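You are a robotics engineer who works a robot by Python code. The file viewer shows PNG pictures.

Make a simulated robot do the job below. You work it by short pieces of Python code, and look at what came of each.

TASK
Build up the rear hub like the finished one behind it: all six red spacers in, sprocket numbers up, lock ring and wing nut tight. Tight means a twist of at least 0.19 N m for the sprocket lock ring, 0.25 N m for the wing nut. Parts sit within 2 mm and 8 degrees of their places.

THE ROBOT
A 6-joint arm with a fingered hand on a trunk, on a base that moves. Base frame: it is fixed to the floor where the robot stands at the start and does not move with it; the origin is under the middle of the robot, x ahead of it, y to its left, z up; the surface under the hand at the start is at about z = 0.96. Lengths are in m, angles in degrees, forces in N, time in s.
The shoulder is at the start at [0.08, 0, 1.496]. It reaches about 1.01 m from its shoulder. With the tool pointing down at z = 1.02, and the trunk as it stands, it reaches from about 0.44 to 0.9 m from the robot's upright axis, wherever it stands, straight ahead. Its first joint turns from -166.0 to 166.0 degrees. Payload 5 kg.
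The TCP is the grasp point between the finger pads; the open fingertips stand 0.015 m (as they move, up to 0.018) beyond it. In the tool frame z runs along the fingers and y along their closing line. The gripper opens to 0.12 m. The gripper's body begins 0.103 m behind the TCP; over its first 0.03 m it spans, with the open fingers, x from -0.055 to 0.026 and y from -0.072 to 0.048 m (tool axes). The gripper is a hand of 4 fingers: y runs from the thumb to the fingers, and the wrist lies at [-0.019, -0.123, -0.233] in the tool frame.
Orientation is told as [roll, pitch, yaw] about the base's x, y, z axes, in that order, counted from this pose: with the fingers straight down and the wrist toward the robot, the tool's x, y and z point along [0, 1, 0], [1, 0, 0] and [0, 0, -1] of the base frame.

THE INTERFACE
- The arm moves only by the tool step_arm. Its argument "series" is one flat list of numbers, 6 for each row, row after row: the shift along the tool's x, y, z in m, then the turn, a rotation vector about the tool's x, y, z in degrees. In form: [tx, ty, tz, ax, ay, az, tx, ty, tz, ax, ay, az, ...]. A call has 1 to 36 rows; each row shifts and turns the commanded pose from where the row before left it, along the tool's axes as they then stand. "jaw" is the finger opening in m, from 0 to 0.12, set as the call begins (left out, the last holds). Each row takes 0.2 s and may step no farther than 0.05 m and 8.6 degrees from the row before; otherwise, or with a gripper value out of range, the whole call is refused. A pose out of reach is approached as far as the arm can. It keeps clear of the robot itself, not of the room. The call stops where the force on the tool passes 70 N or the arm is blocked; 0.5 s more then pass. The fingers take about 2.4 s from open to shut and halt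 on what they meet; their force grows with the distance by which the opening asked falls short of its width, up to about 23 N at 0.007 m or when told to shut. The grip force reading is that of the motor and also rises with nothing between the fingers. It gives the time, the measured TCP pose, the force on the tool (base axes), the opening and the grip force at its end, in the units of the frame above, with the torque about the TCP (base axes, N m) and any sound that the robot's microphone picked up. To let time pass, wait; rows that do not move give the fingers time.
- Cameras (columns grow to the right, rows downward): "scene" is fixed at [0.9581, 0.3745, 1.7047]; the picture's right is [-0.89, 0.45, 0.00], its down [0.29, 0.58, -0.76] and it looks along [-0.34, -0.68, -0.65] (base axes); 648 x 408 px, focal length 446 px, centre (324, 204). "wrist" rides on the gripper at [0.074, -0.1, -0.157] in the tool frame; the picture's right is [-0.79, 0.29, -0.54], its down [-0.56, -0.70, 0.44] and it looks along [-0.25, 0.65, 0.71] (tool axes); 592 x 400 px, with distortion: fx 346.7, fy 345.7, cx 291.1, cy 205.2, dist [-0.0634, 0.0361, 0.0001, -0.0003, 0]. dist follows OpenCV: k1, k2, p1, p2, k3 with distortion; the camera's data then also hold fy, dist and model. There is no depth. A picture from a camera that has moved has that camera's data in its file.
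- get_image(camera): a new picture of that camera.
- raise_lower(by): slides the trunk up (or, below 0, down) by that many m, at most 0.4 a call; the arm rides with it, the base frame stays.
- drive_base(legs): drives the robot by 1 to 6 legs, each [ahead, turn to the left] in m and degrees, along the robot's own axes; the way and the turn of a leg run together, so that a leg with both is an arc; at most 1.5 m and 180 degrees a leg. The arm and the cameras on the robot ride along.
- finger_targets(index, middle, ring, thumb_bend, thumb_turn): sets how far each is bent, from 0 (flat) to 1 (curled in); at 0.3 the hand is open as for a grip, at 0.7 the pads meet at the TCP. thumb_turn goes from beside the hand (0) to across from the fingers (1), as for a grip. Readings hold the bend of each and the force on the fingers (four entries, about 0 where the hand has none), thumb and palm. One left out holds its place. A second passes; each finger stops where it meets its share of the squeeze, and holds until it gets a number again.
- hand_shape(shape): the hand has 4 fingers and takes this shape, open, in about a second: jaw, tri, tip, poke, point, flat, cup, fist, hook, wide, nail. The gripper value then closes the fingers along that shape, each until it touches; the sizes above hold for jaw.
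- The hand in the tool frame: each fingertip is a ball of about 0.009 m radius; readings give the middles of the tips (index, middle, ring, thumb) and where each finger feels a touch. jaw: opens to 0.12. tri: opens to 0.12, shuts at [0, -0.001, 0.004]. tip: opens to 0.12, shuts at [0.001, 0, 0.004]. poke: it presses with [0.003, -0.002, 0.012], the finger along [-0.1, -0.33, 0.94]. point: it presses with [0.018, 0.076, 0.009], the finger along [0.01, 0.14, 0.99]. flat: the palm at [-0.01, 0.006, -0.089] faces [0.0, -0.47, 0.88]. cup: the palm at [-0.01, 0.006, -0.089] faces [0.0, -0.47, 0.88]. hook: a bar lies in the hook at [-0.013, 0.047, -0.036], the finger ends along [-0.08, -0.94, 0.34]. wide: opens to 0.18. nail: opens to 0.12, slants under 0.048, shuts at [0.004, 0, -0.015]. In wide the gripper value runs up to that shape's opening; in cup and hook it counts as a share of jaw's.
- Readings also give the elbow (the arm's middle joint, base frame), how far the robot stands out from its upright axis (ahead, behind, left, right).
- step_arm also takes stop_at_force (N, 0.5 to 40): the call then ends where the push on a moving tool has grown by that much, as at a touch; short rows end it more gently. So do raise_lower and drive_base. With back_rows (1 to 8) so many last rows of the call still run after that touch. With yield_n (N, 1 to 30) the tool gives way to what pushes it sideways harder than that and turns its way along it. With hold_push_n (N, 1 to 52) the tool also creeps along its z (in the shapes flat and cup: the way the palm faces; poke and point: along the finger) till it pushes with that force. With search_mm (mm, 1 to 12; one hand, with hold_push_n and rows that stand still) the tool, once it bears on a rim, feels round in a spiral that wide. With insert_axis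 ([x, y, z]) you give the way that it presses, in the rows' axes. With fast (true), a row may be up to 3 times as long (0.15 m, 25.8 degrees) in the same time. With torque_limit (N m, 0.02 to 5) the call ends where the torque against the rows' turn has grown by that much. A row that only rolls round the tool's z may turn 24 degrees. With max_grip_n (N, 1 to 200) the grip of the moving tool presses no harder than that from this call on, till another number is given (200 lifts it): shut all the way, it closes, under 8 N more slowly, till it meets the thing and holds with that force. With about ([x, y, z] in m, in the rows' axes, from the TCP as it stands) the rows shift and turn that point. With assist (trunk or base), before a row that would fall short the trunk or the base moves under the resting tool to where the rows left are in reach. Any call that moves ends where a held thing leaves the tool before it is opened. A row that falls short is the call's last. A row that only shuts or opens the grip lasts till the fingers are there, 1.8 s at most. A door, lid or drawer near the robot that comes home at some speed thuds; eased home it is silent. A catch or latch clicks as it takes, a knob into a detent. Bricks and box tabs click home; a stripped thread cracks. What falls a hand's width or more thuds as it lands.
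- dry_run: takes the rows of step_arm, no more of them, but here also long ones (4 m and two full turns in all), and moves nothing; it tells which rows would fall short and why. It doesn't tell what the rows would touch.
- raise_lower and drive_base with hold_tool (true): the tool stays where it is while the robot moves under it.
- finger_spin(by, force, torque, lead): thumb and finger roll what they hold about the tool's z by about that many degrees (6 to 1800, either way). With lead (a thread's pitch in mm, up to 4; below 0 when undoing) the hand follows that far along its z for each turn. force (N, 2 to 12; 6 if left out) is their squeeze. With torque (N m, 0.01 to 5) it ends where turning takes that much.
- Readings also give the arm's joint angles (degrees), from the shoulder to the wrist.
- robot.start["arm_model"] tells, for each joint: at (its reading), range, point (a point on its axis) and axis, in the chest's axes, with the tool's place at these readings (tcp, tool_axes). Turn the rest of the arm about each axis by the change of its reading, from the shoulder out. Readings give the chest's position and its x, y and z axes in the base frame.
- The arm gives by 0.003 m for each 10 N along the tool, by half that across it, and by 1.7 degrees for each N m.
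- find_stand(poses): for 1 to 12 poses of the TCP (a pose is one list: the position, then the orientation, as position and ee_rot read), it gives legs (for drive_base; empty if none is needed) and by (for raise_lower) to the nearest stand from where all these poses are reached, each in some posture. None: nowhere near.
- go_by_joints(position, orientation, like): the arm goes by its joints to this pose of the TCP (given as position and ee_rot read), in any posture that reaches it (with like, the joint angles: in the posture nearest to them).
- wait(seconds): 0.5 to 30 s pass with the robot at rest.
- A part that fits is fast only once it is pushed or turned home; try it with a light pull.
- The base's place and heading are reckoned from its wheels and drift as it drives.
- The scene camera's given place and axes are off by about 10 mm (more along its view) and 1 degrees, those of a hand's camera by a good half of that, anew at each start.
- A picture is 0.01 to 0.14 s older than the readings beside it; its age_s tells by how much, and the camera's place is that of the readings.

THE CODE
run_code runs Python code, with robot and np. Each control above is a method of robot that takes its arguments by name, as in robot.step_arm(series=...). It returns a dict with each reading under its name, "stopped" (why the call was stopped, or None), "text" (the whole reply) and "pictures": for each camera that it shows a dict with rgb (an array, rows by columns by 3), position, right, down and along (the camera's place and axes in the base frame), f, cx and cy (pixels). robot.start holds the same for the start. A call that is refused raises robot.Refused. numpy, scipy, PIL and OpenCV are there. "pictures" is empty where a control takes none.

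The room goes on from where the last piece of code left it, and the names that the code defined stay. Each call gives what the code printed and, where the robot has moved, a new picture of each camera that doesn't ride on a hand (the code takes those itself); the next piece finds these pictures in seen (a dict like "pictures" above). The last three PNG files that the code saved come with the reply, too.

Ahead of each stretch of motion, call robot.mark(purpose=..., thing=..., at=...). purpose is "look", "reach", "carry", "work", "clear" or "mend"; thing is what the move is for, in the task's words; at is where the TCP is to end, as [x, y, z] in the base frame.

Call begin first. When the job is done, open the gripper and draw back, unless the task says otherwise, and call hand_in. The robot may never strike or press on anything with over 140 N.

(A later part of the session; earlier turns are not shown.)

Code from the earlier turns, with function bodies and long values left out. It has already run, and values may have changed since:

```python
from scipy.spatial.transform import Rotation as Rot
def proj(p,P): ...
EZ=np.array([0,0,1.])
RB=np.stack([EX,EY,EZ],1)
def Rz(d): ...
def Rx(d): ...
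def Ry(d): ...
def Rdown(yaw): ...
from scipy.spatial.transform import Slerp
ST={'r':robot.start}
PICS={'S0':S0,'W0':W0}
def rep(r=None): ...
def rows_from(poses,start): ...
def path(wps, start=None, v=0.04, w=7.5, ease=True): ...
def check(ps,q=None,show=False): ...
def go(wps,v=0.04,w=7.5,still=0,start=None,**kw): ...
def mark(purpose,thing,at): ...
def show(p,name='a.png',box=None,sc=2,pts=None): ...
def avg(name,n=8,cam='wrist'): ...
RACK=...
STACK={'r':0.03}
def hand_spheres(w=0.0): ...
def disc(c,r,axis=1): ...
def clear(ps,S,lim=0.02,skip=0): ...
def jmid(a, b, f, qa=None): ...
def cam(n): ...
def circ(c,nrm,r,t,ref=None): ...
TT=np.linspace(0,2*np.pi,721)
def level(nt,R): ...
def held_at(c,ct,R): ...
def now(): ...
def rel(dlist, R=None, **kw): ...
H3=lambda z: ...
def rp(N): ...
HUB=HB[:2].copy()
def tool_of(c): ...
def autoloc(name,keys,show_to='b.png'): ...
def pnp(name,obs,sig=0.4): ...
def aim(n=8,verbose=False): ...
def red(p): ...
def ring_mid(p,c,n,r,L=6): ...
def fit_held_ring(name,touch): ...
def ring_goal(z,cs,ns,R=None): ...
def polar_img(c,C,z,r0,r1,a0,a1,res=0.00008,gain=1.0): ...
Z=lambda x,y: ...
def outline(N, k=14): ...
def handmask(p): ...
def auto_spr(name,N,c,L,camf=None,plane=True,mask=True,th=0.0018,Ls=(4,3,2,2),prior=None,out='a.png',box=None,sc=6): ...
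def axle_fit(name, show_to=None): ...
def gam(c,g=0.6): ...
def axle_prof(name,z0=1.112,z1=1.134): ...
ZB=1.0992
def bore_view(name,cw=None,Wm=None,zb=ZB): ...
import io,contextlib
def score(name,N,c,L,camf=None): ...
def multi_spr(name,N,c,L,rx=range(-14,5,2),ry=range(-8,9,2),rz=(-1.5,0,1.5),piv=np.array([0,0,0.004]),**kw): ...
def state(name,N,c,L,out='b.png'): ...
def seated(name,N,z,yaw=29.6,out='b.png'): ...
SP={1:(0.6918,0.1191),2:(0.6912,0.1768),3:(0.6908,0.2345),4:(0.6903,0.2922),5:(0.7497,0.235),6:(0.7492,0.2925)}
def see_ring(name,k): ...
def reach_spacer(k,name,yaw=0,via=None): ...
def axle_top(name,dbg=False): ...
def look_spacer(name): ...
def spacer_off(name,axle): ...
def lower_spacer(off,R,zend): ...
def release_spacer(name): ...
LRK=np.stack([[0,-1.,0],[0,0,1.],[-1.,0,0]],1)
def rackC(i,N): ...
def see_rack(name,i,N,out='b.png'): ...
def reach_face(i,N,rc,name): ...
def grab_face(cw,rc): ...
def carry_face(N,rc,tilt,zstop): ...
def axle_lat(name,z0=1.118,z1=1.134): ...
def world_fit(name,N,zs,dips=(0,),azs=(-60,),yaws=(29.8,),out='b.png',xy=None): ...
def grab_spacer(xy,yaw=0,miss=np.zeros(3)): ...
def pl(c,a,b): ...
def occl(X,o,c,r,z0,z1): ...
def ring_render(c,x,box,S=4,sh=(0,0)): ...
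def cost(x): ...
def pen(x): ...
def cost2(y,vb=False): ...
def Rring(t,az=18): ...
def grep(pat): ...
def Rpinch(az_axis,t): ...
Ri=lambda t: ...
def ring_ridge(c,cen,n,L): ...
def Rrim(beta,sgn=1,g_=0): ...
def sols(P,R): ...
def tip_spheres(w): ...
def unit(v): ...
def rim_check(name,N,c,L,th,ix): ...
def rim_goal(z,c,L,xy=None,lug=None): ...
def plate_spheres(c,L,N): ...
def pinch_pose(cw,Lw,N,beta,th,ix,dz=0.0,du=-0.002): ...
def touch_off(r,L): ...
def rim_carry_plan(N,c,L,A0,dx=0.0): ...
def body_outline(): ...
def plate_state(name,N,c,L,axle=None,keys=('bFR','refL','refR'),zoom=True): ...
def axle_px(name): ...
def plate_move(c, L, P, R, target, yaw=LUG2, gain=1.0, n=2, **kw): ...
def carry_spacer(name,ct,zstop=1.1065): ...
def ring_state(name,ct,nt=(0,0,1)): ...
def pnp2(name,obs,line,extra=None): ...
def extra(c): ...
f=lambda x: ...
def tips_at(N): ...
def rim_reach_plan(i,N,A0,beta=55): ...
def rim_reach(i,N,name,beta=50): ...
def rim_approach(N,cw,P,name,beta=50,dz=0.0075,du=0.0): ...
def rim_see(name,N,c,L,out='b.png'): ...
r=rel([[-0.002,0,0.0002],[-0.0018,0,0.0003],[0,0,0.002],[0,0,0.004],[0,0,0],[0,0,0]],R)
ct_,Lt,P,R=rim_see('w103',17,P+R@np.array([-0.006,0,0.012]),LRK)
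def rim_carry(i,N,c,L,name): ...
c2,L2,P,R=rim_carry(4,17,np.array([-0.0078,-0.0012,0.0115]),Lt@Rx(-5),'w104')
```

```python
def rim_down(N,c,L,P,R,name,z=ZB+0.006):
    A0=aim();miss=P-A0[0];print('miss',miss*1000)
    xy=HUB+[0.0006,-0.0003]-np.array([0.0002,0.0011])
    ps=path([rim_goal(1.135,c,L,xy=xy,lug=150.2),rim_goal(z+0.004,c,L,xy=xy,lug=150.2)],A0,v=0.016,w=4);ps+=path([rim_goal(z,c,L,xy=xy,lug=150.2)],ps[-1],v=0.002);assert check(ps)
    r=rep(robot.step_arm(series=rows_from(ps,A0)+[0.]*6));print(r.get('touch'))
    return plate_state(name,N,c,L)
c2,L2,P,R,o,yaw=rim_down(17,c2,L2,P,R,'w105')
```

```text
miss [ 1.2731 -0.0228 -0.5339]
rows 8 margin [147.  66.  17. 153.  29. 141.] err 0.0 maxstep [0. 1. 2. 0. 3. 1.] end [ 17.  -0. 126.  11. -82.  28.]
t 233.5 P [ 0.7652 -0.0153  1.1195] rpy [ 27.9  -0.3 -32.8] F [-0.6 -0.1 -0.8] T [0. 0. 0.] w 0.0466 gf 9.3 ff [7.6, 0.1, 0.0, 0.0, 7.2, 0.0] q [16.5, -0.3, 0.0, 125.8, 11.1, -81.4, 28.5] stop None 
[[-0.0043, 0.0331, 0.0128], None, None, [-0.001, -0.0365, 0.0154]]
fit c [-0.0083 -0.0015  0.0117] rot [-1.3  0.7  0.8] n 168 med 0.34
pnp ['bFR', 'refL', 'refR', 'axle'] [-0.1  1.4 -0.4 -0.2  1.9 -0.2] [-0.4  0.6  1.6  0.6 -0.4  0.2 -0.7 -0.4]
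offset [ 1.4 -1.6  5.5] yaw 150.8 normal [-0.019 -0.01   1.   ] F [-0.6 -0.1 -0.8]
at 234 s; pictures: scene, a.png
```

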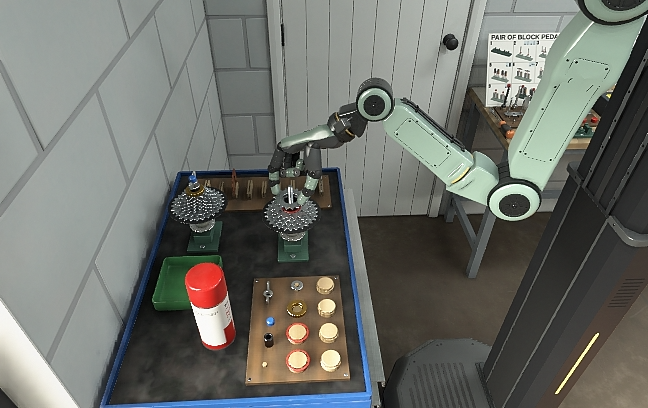

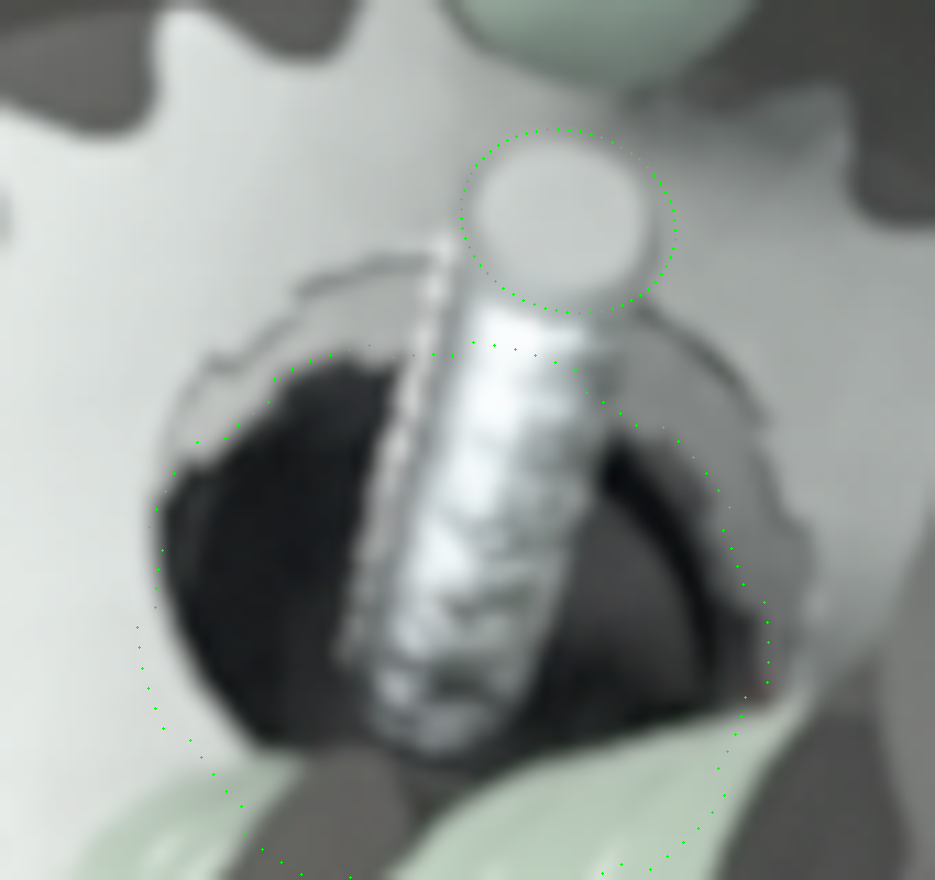

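```python
r=plate_move(c2,L2,P,R,H3(ZB+0.003)+[0.0008,-0.0004,0],yaw=150.3,gain=0.85,n=3)
c2,L2,P,R,o,yaw=plate_state('w106',17,c2,L2)
```

```text
aim-now [-1.2 -0.3  0.1]
t 234.4 P [ 0.7628 -0.0132  1.1167] rpy [ 27.    0.3 -33.1] F [ 0.3 -0.7 -0.2] T [-0.014 -0.017 -0.02 ] w 0.0466 gf 9.0 ff [7.6, 0.0, 0.0, 0.1, 7.1, 0.0] q [15.5, -0.1, 0.0, 125.9, 9.5, -82.3, 29.5] stop None 
fit c [-0.0087  0.0003  0.0139] rot [ 3.4  1.  -0.2] n 172 med 0.53
pnp ['bFR', 'refL', 'refR', 'axle'] [ 0.8  1.1 -0.  -0.   0.1 -0.5] [-0.4 -0.3  1.6  0.3 -0.7 -0.  -0.6 -0.2]
offset [1.7 0.1 1.7] yaw 150.2 normal [0.012 0.058 0.998] F [ 0.3 -0.7 -0.2]
at 234 s; pictures: scene, a.png
```

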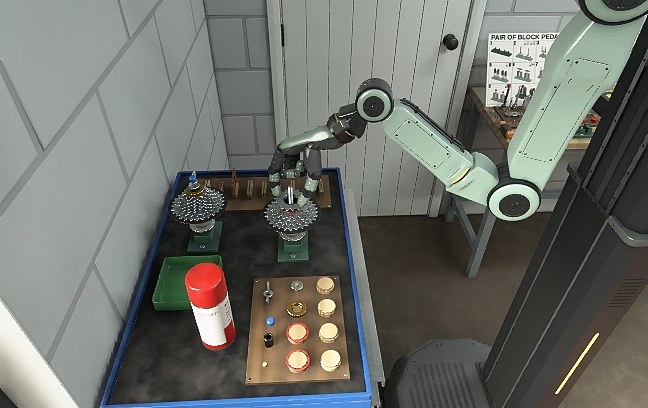

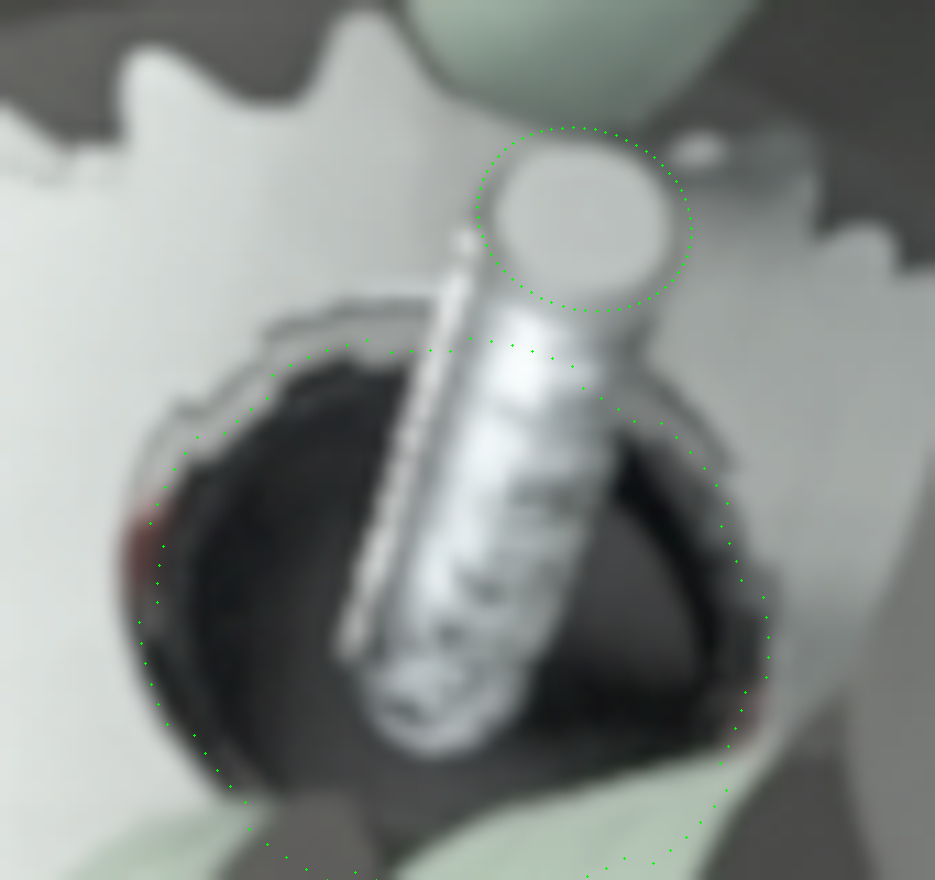

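```python
with contextlib.redirect_stdout(io.StringIO()):
    cA,LA=auto_spr('w105',17,np.array([-0.0083,-0.0015,0.0117]),L2@Rx(-3.4)@Ry(-1),plane=False,Ls=(2,2),prior=lambda c_,L_:np.r_[(c_[2]-0.0117)/0.0001],out=None)
print(cA)
W_=R@LA;print((P+R@cA-H3(ZB))*1000,np.degrees(np.arctan2(W_[1,0],W_[0,0])),W_[:,2])
X,T=outline(17);c=cam('w106');uv=proj(c,H3(ZB))[0].astype(int)
show(gam(c,0.7),'a.png',(uv[0]-65,uv[1]-65,uv[0]+55,uv[1]+35),8,pts=P+R@cA+X@W_.T)
c2,L2=cA,LA
def plate_state(name,N,c,L,axle=None,keys=('bFR','refL','refR'),refit=True):
    p=avg(name,6);c0,L0_=c,L
    if refit: c,L=auto_spr(name,N,c,L,plane=False,Ls=(2,2),prior=lambda c_,L_:np.r_[(c_-c0)/[0.0002,0.0002,0.00005],(L0_.T@L_[:,2])[:2]/0.002],out=None)
    obs=autoloc(name,keys);obs['axle']=axle_px(name) if axle is None else axle
    P,R=pnp(name,obs);W_=R@L;o=(P+R@c-H3(ZB))*1000;yaw=np.degrees(np.arctan2(W_[1,0],W_[0,0]))
    print('offset',o.round(1),'yaw %.1f'%yaw,'normal',W_[:,2].round(3),'F',(RB.T@ST['r'].get('mean force',ST['r']['ft_force'])).round(1))
    cc=cam(name);uv=proj(cc,H3(ZB))[0].astype(int);box=(uv[0]-50,uv[1]-58,uv[0]+45,uv[1]+27)
    show(gam(cc,0.7),'a.png',box,10,pts=np.r_[body_outline()[::2],circ(H3(1.1386),EZ,0.005,TT[::12]),P+R@c+outline(N)[0][:N*10:2]@W_.T]);return c,L,P,R,o,yaw
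```

```text
[-0.0083 -0.0015  0.0117]
[-0.1019  0.6145  3.836 ] 150.3884347717259 [-0.0021 -0.0033  1.    ]
at 234 s; pictures: a.png
```

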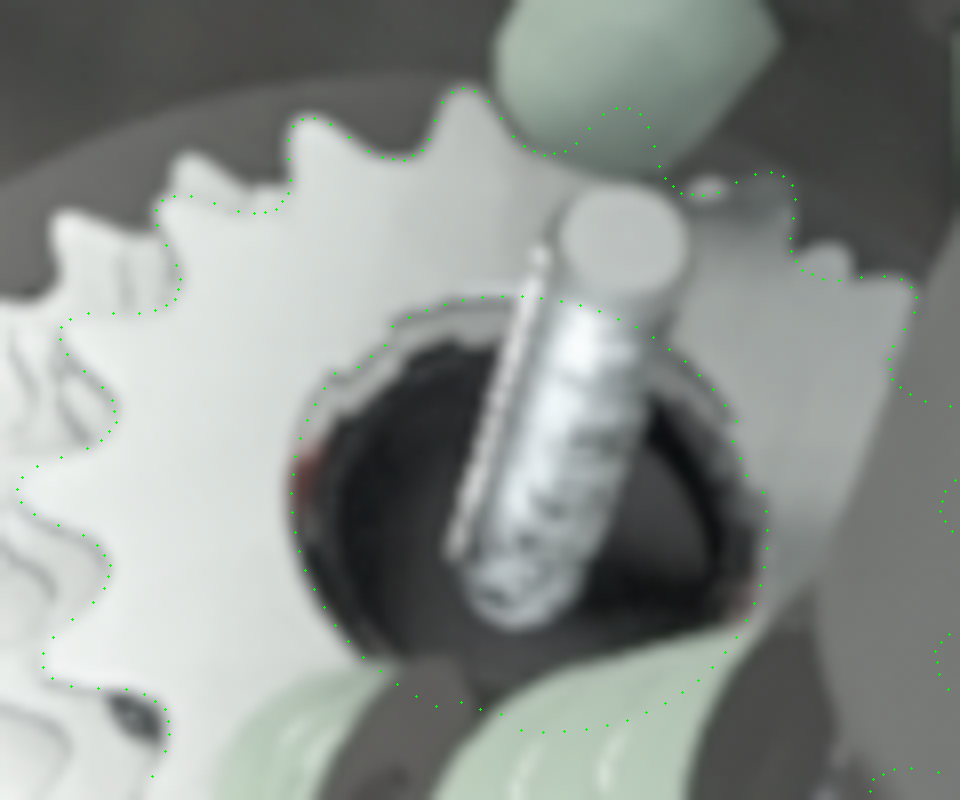

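```python
r=rel([[0.0008,-0.0006,-0.0005],[0.0001,0,-0.0015],[0,0,-0.0015],[0,0,-0.0015],[0,0,0],[0,0,0]],R,stop_at_force=3);print(r.get('touch'))
c2,L2,P,R,o,yaw=plate_state('w107',17,c2,L2)
```

```text
t 236.1 P [ 0.7645 -0.0152  1.1137] rpy [ 27.    0.3 -33.1] F [-0.2 -0.4  0.3] T [ 0.019  0.03  -0.03 ] w 0.0465 gf 9.1 ff [8.1, 0.0, 0.0, 0.0, 7.8, 0.0] q [15.7, -0.1, 0.0, 125.4, 9.6, -81.8, 29.3] stop stopped in row 6: the force on the tool changed by as much as was asked; the commanded pose now lies on the row's line, as far along as the tool got 
[[-0.0029, 0.0332, 0.0128], None, None, [-0.0014, -0.0369, 0.0155]]
fit c [-0.008  -0.0015  0.0117] rot [ 2.6 -0.  -0.5] n 168 med 0.5
pnp ['bFR', 'refL', 'refR', 'axle'] [ 0.1  0.7 -0.2 -0.2  0.6 -0.7] [-0.6 -0.1  1.8  0.8 -0.3 -0.2 -0.5 -0.1]
offset [ 1.1 -0.8  0.3] yaw 149.9 normal [0.02  0.035 0.999] F [ 0.3 -0.4  3.3]
at 236 s; pictures: scene, a.png
```

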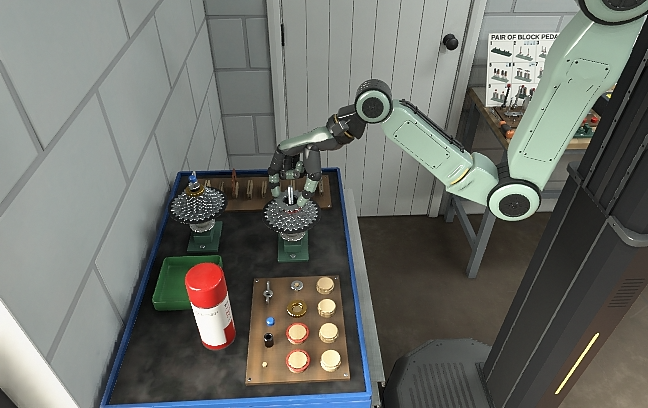

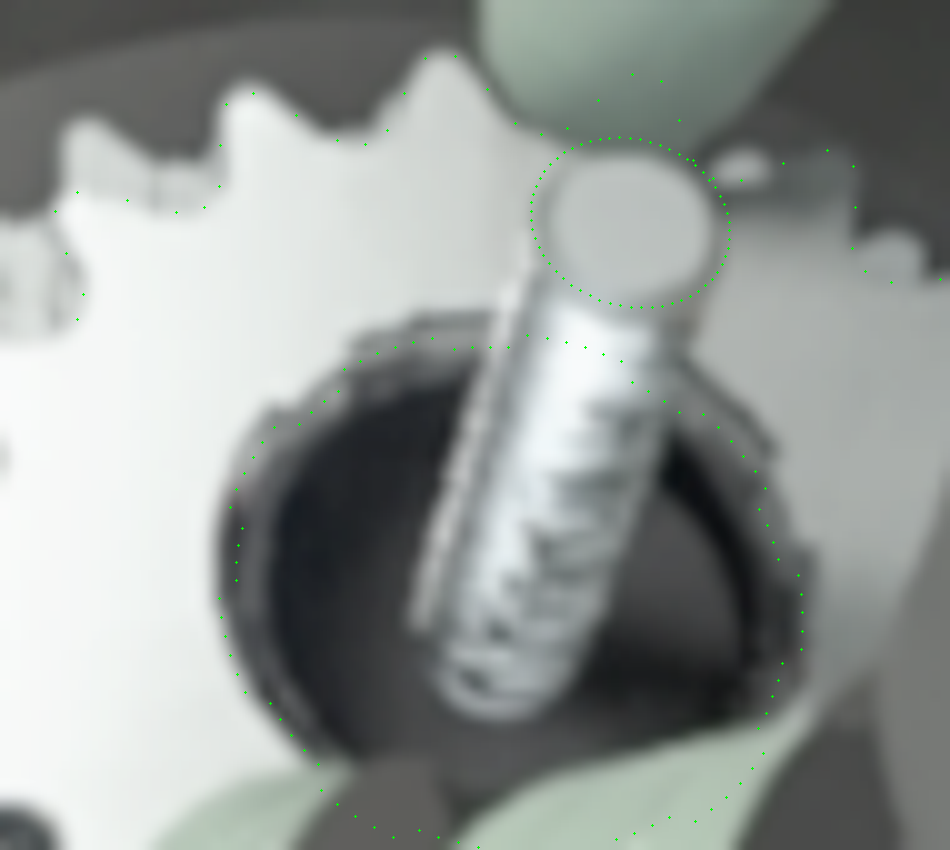

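```python
r=rel([[-0.0005,0.0002,-0.0002],[-0.0003,0.0001,-0.0006],[0,0,-0.001],[0,0,-0.001],[0,0,0],[0,0,0]],R,stop_at_force=4);print(r.get('touch'))
c2,L2,P,R,o,yaw=plate_state('w108',17,c2,L2)
```

```text
t 237.5 P [ 0.7635 -0.0134  1.1099] rpy [ 27.    0.4 -33.2] F [-0.9 -1.  -1. ] T [-0.016  0.037  0.   ] w 0.0465 gf 9.3 ff [8.3, 0.0, 0.1, 0.0, 8.0, 0.0] q [15.6, -0.5, 0.0, 125.1, 9.6, -81.1, 29.2] stop None 
[[-0.0038, 0.0339, 0.0132], None, None, [-0.002, -0.0365, 0.0147]]
fit c [-0.0083 -0.0014  0.0117] rot [-0.  -0.  -0.1] n 172 med 0.46
pnp ['bFR', 'refL', 'refR', 'axle'] [ 0.4  1.3 -0.1 -0.2  0.9  0. ] [-0.5  0.3  1.6  0.8 -0.7 -0.5 -0.6 -0.4]
offset [ 0.3 -0.1 -3.3] yaw 149.7 normal [0.021 0.035 0.999] F [ 0.6  0.3 -0.7]
at 238 s; pictures: scene, a.png
```

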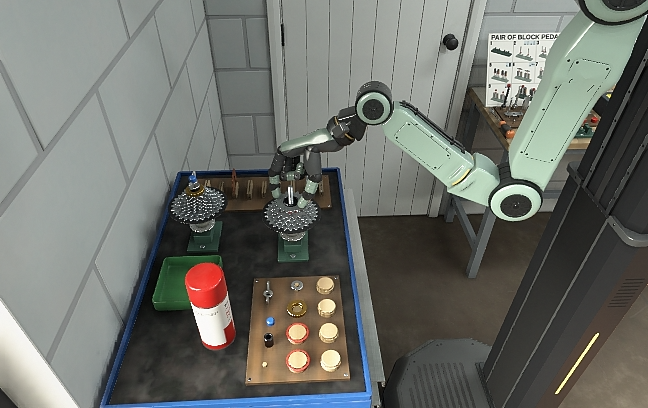

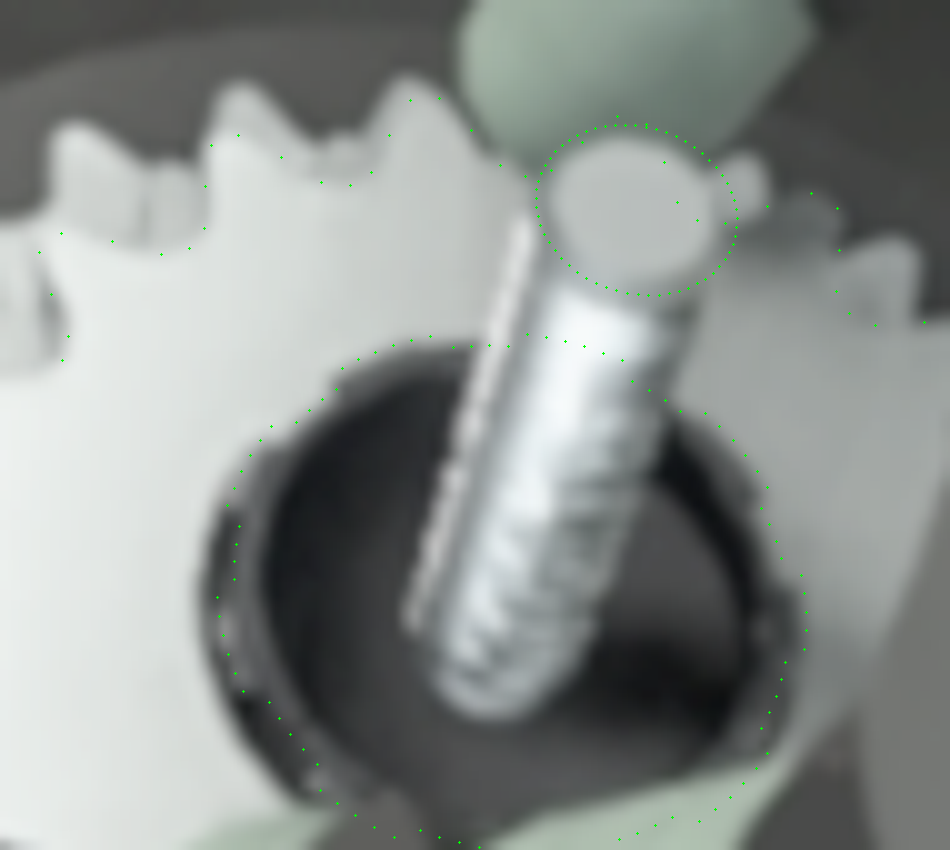

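```python
def rim_release(N,name,zs):
    A0=aim();mark('clear','%d-tooth sprocket'%N,H3(1.165))
    Rm=Slerp([0,1],Rot.from_matrix([A0[1],Rdown(-30)]))
    ps=[A0,(A0[0]+[0,0,0.003],A0[1])];ps+=path([(A0[0]+[0,0,0.028],Rm(0.2).as_matrix()),(np.r_[HUB+[-0.002,0.004],1.165],Rm(0.75).as_matrix())],ps[-1],v=0.022,w=7)
    assert check(ps);clear(ps[2:],tip_spheres(2*rp(N)-0.01),0.02)
    r=rep(robot.step_arm(series=rows_from(ps,A0),jaw=round(2*rp(N)-0.008,4),max_grip_n=200))
    p=avg(name,6);obs=autoloc(name,['bFR','refL']);obs['axle']=axle_px(name);P,R=pnp(name,obs)
    world_fit(name,N,np.arange(zs-0.004,zs+0.0031,0.001),yaws=(150.2,),xy=HUB+[0.0005,-0.0005],out='b.png')
r=rel([[0,0,-0.003]]*2+[[0,0,-0.0015],[0,0,-0.001],[0,0,0]],R,stop_at_force=4);print(r.get('touch'))
if r['position'][2]<1.1035: rim_release(17,'w109',1.086)
```

```text
t 238.8 P [ 0.7633 -0.0146  1.1028] rpy [ 27.    0.4 -33.2] F [-0.4  0.2  0. ] T [-0.013  0.005  0.01 ] w 0.0465 gf 8.6 ff [8.2, 0.1, 0.1, 0.0, 8.0, 0.1] q [15.7, -1.0, 0.0, 124.2, 9.7, -79.7, 28.9] stop None 
[[-0.0043, 0.0337, 0.0133], None, None, [-0.0018, -0.0368, 0.0152]]
rows 7 margin [148.  65.  18. 153.  12. 143.] err 0.0 maxstep [3. 3. 2. 6. 6. 3.] end [   4.   10.  129.  -11. -103.   23.]
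clear {'hub': (0.0138, 0)}
t 241.3 P [ 0.7588 -0.0099  1.1631] rpy [  7.   -0.2 -30.7] F [ 0.1 -0.6  0.3] T [-0.013  0.005 -0.02 ] w 0.0613 gf 0.1 ff [0.1, 0.1, 0.1, 0.0, 0.0, 0.0] q [4.5, 9.8, 0.0, 129.1, -10.7, -102.2, 22.9] stop None 
pnp ['bFR', 'refL', 'axle'] [1.  0.5 0.4 0.9 1.1 0. ] [-1.6  0.   0.7  1.1  0.2 -1.3]
fit c [ 0.7621 -0.0163  1.0826] rot [-0. -0. -0.] n 222 med 0.34
off [ 0.0008 -0.0023] z 1.0826 yaw 150.2 dip 0.3 toward -155
at 241 s; pictures: scene, b.png
```

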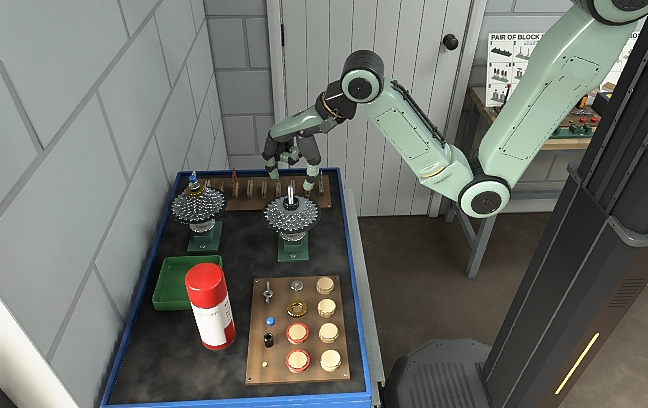

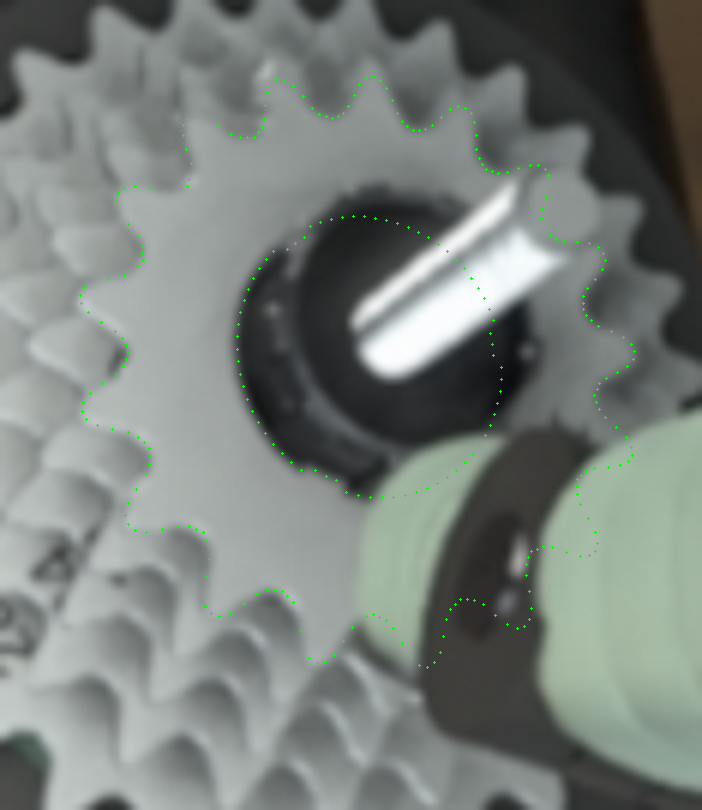

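```python
STACK['discs']=STACK['discs'][:4]+[(0.0373,1.0873)]
mark('reach','red spacer',[*SP[6],0.983])
ST['r']=robot.hand_shape(shape='tri')
xy,P,R,end=reach_spacer(6,'w110',yaw=-47)
show(PICS['w110'],'c.png',None,2)
```

```text
clear {'hub': (0.0111, 0)}
rows 11 margin [123.  76.  18. 126.   5.  93.] err 0.0 maxstep [6. 2. 7. 4. 4. 6.] end [ -41.   18.   87.  -38. -101.   79.]
t 245.0 P [0.75   0.2949 1.0051] rpy [  0.1   0.  -47.3] F [-0.1  0.2  0.7] T [-0.017 -0.062  0.03 ] w 0.0468 gf 0.1 ff [0.1, 0.0, 0.0, 0.0, 0.0, 0.0] q [-41.0, 18.8, 0.0, 86.9, -37.9, -101.4, 79.2] stop None 
aim miss [0.0019 0.0002 0.0002]
ring seen off [ 0.0018 -0.0009] 78
at 245 s; pictures: scene, a.png, c.png
```

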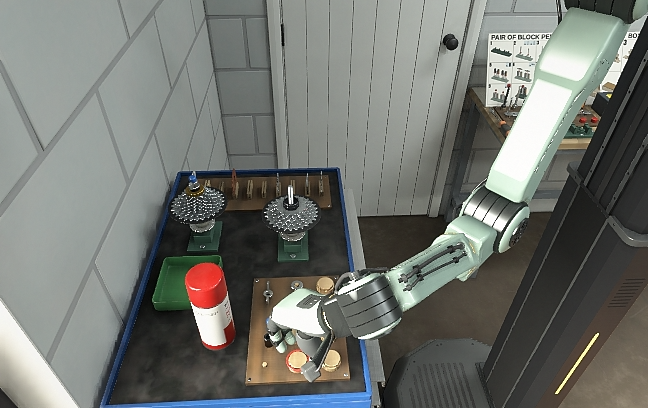

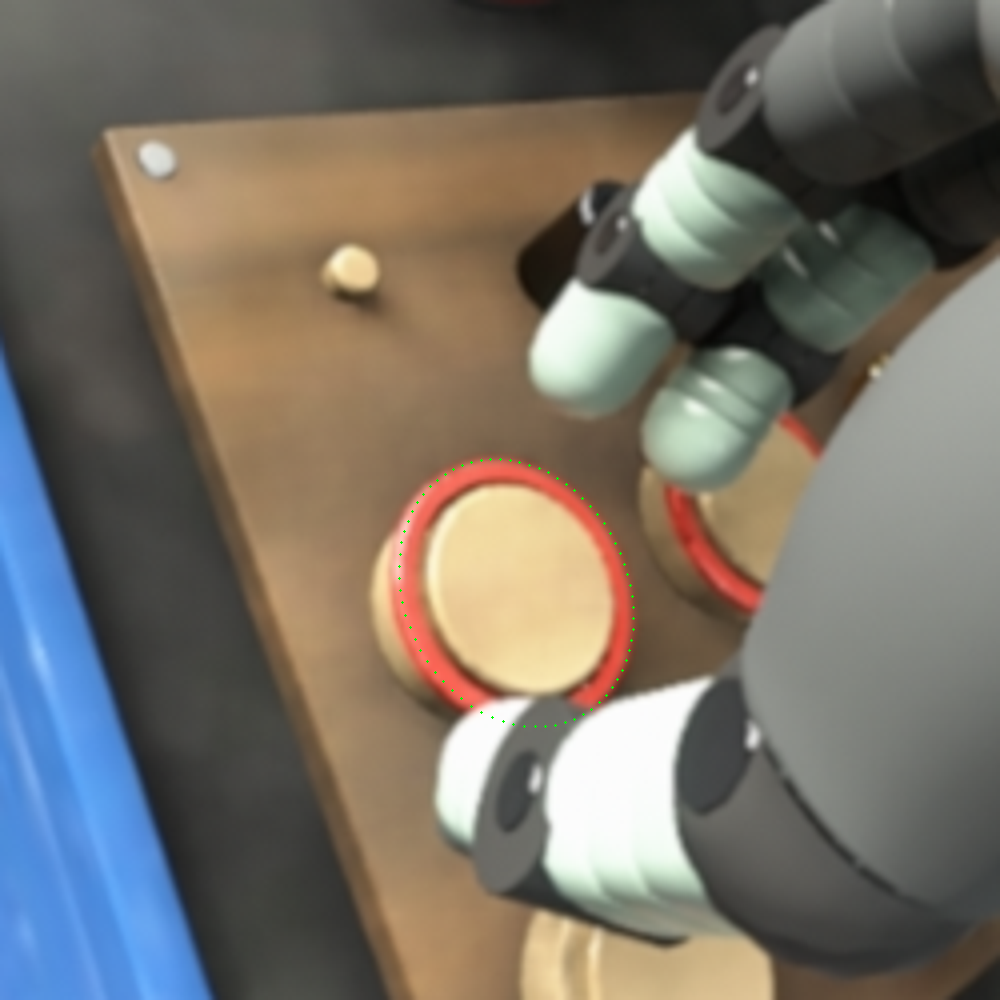

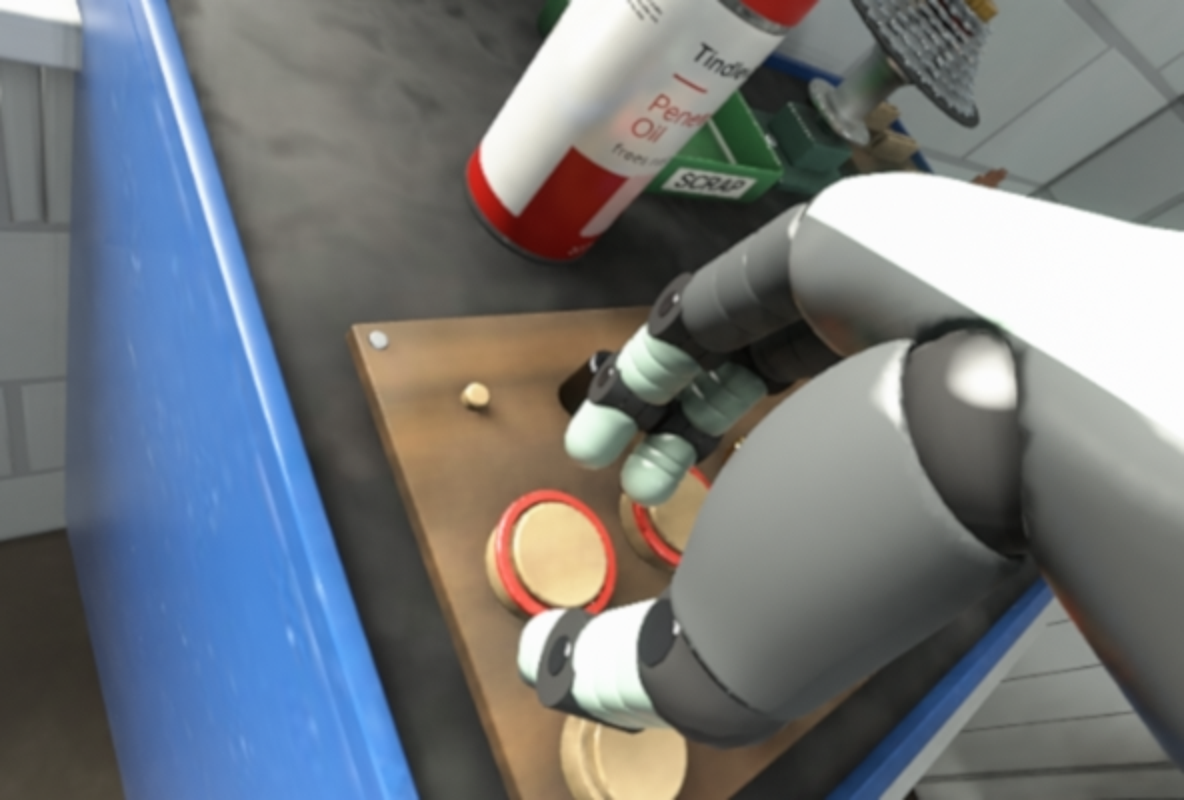

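```python
def grab_spacer(xy,yaw=0,miss=np.zeros(3),z=0.9833,f=14):
    A0=aim();tg=(np.r_[xy,z]-Rdown(yaw)@[0.0003,0.001,0]-0.35*miss*[1,1,0],Rdown(yaw))
    r=go([tg],v=0.008,w=4,start=A0)
    r=rep(robot.step_arm(series=[0.]*18,jaw=0.0,max_grip_n=f));print(r['fingertips'],r.get('touch'));return r
r=grab_spacer(xy,-37,P-end[0])
p=avg('w111',4);cs_,ns_=fit_held_ring('w111',r['touch']);show(gam(p,0.9),'a.png',(220,180,380,340),6)
```

```text
rows 4 margin [123.  81.  58. 126.  15.  95.] err 0.0 maxstep [0. 1. 1. 1. 3. 3.] end [-40.  15.  89. -36. -93.  71.]
t 246.1 P [0.7507 0.2924 0.9841] rpy [ -0.2   0.1 -37. ] F [-0.4 -0.5  0.4] T [0.025 0.044 0.   ] w 0.0468 gf 0.0 ff [0.0, 0.0, 0.1, 0.0, 0.3, 0.0] q [-39.9, 15.3, 0.0, 88.3, -36.0, -93.4, 71.3] stop None 
t 247.6 P [0.7509 0.2927 0.9843] rpy [ -0.2   0.  -37. ] F [ 0.  -0.3 -0.3] T [-0.041 -0.007 -0.01 ] w 0.0354 gf 14.4 ff [6.2, 6.6, 0.0, 0.0, 12.2, 0.0] q [-39.9, 15.4, 0.0, 88.3, -36.0, -93.4, 71.4] stop None 
[[0.011, 0.0272, 0.0054], [-0.0116, 0.0266, 0.0035], [-0.0329, -0.0082, -0.0721], [-0.0005, -0.0272, 0.0023]] [[0.0084, 0.0215, 0.0056], [-0.0089, 0.0202, 0.0042], None, [0.0009, -0.019, 0.0038]]
ring [-0.0004  0.002   0.0042] tilt [-1.9 -0.8] 60 0.46 [ 1.4  0.1 -0.2 -0.1 -2.7 -0.6]
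at 248 s; pictures: scene, a.png
```

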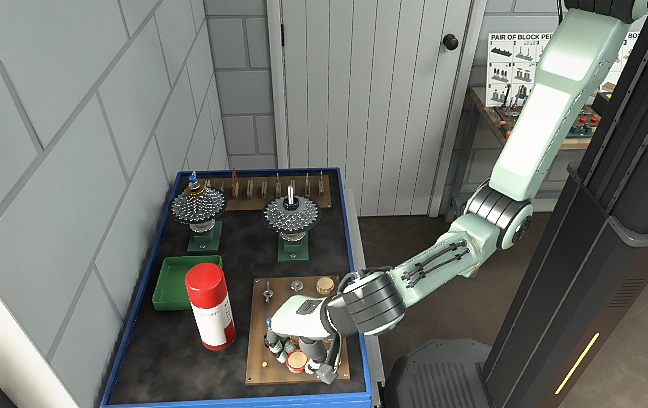

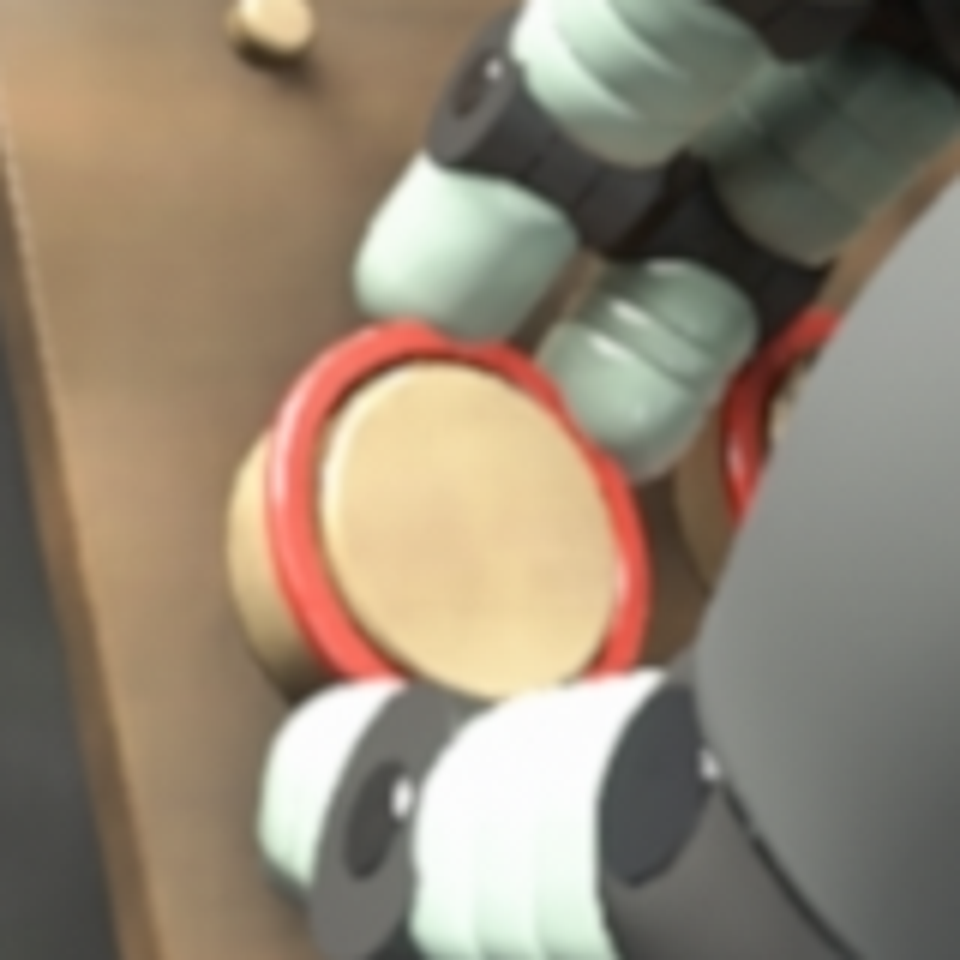

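```python
def carry_spacer(name,ct,nt,zstop=1.1058,tilt=6):
    A0=aim();P=A0[0];RH=Rx(tilt)@level(-np.array(nt),Rdown(0));sl=Slerp([0,1],Rot.from_matrix([A0[1],RH]));Ri=lambda t:sl(t).as_matrix()
    end=held_at(H3(zstop)+[-0.0001,-0.0025,0],ct,RH)
    d=np.r_[HUB,0]-np.r_[P[:2],0]
    wps=[(P+[0,0,0.014],A0[1]),(P+d*0.06+[0,0,0.058],Ri(0.15)),(P+d*0.42+[0,0,1.14-P[2]],Ri(0.65)),(P+d*0.80+[0,0,1.171-P[2]],Ri(0.97)),(end[0]*[1,1,0]+[0,0,1.164],RH),(end[0]*[1,1,0]+[0,0,1.135],RH),end]
    ps=[(P+[0,0,0.005],A0[1])];ps+=path(wps[:5],ps[-1],v=0.038);ps+=path(wps[5:],ps[-1],v=0.018)
    assert check(ps);clear(ps[3:],hand_spheres(0.037),0.012);clear(ps[3:],disc(ct,0.021,2),0.012)
    mark('carry','red spacer',np.r_[HUB,1.102])
    r=rep(robot.step_arm(series=rows_from(ps,A0)+[0.]*6));print(r['fingertips'],r.get('touch'))
    return ring_state(name,ct,nt)
cs_,ns_,P,R,o=carry_spacer('w112',cs_,unit(ns_))
```

```text
rows 18 margin [124.  73.  18. 128.  13. 101.] err 0.0 maxstep [7. 2. 8. 7. 2. 8.] end [ 17.   7. 121.  16. -93.  -8.]
clear {'hub': (0.0029, 14)}
clear {'hub': (0.0045, 14)}
t 251.7 P [ 0.7602 -0.0167  1.1089] rpy [ 7.8 -0.7 -0.4] F [-0.5  0.3  0.2] T [-0.031 -0.003  0.   ] w 0.0347 gf 14.5 ff [6.0, 6.4, 0.0, 0.0, 11.9, 0.0] q [16.5, 7.0, 0.0, 121.2, 15.9, -92.6, -7.6] stop None 
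[[0.0122, 0.026, 0.0045], [-0.0108, 0.025, 0.0056], [-0.0335, -0.0063, -0.0776], [-0.0005, -0.0272, 0.0023]] [[0.0091, 0.0207, 0.0054], [-0.0095, 0.0196, 0.0052], None, [0.0011, -0.0193, 0.0027]]
pnp ['bFR', 'refL', 'axle'] [ 0.   0.8 -0.2 -0.7  1.3 -0.6] [-0.7  0.2  0.8  1.3 -0.3 -0.7]
ring in hand [0.0002 0.0014 0.0041] offset [ 0.1 -1.1  5.8] normal [ 0.022 -0.114  0.993] F [-0.5  0.3  0.2]
at 252 s; pictures: scene, a.png, b.png
```

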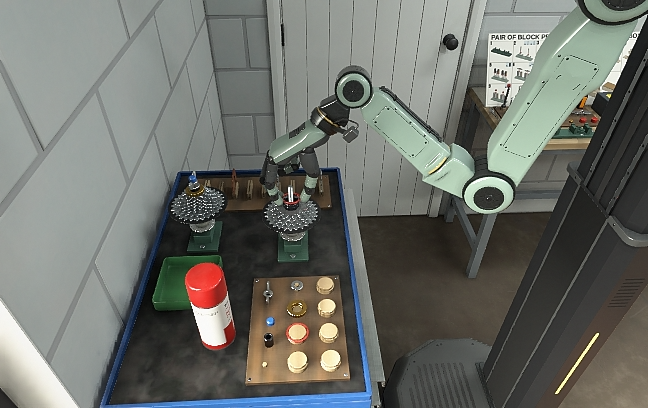

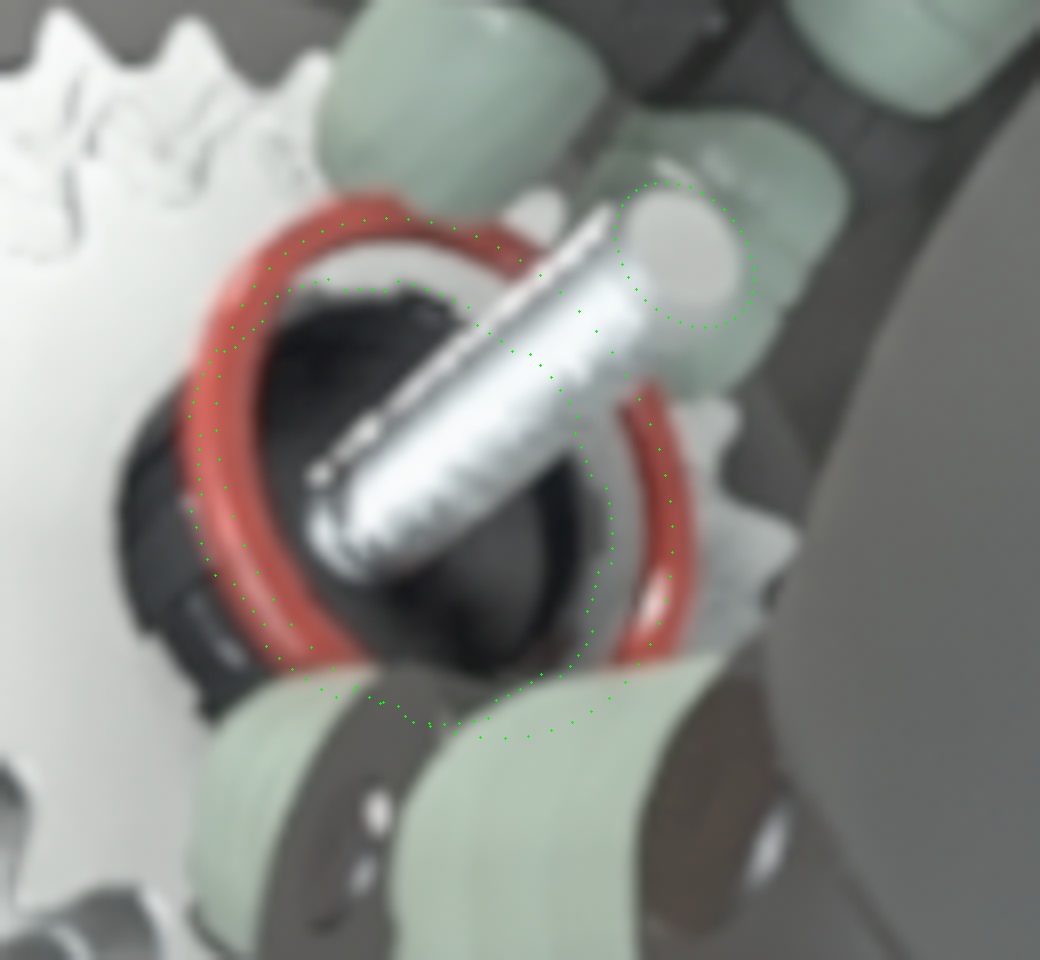

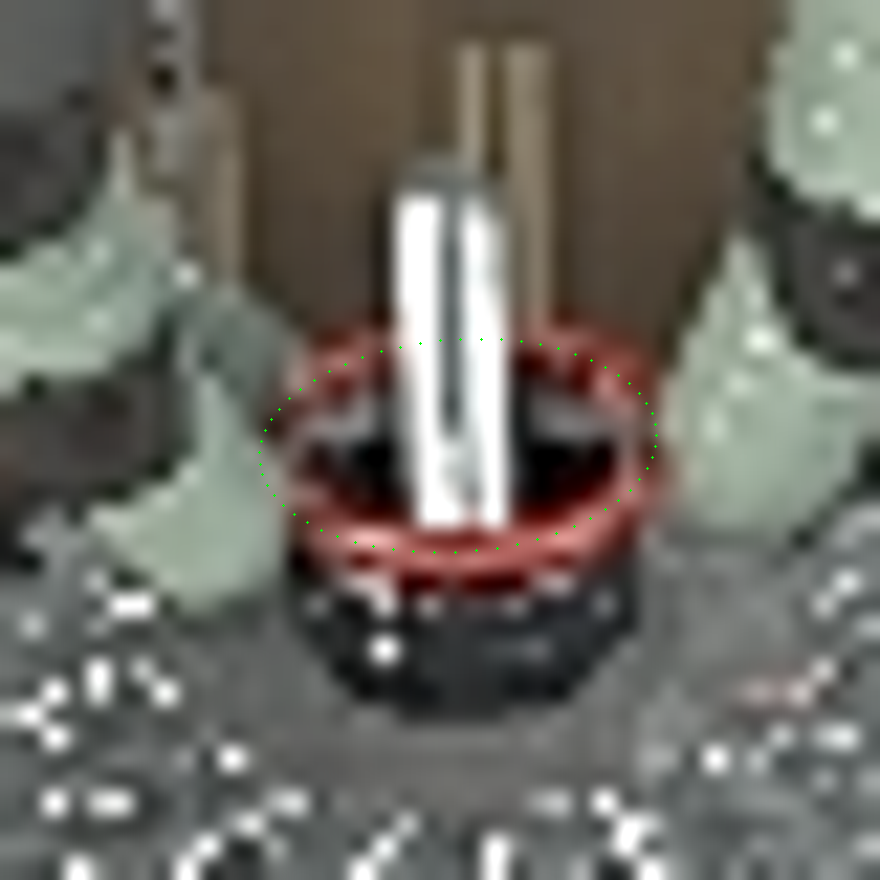

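```python
A0=aim();print('aim-now',(A0[0]-P)*1000)
r=rel([[0.0004,0,-0.002],[0,0,-0.002],[0,0,0]],R,stop_at_force=3);print(r.get('touch'))
cs_,ns_,P,R,o=ring_state('w113',cs_,ns_)
```

```text
aim-now [-0.5006 -0.9429  1.1105]
t 252.5 P [ 0.7599 -0.0168  1.1061] rpy [ 7.8 -0.7 -0.4] F [-0.3  0.5 -1.1] T [ 0.013 -0.005  0.01 ] w 0.0347 gf 14.1 ff [6.0, 6.4, 0.1, 0.0, 12.0, 0.1] q [16.5, 6.7, 0.0, 120.8, 15.9, -91.9, -7.8] stop None 
[[0.0087, 0.0209, 0.0048], [-0.0085, 0.0208, 0.0047], None, [0.0013, -0.0197, 0.0034]]
pnp ['bFR', 'refL', 'axle'] [-1.   0.9 -1.4 -0.6  1.3 -0.7] [-0.6  0.   0.6  1.7 -0.6 -0.2]
ring in hand [0.0001 0.0014 0.0042] offset [-0.3 -1.3  1.4] normal [ 0.017 -0.116  0.993] F [-0.3  0.5 -1.1]
at 253 s; pictures: scene, a.png, b.png
```

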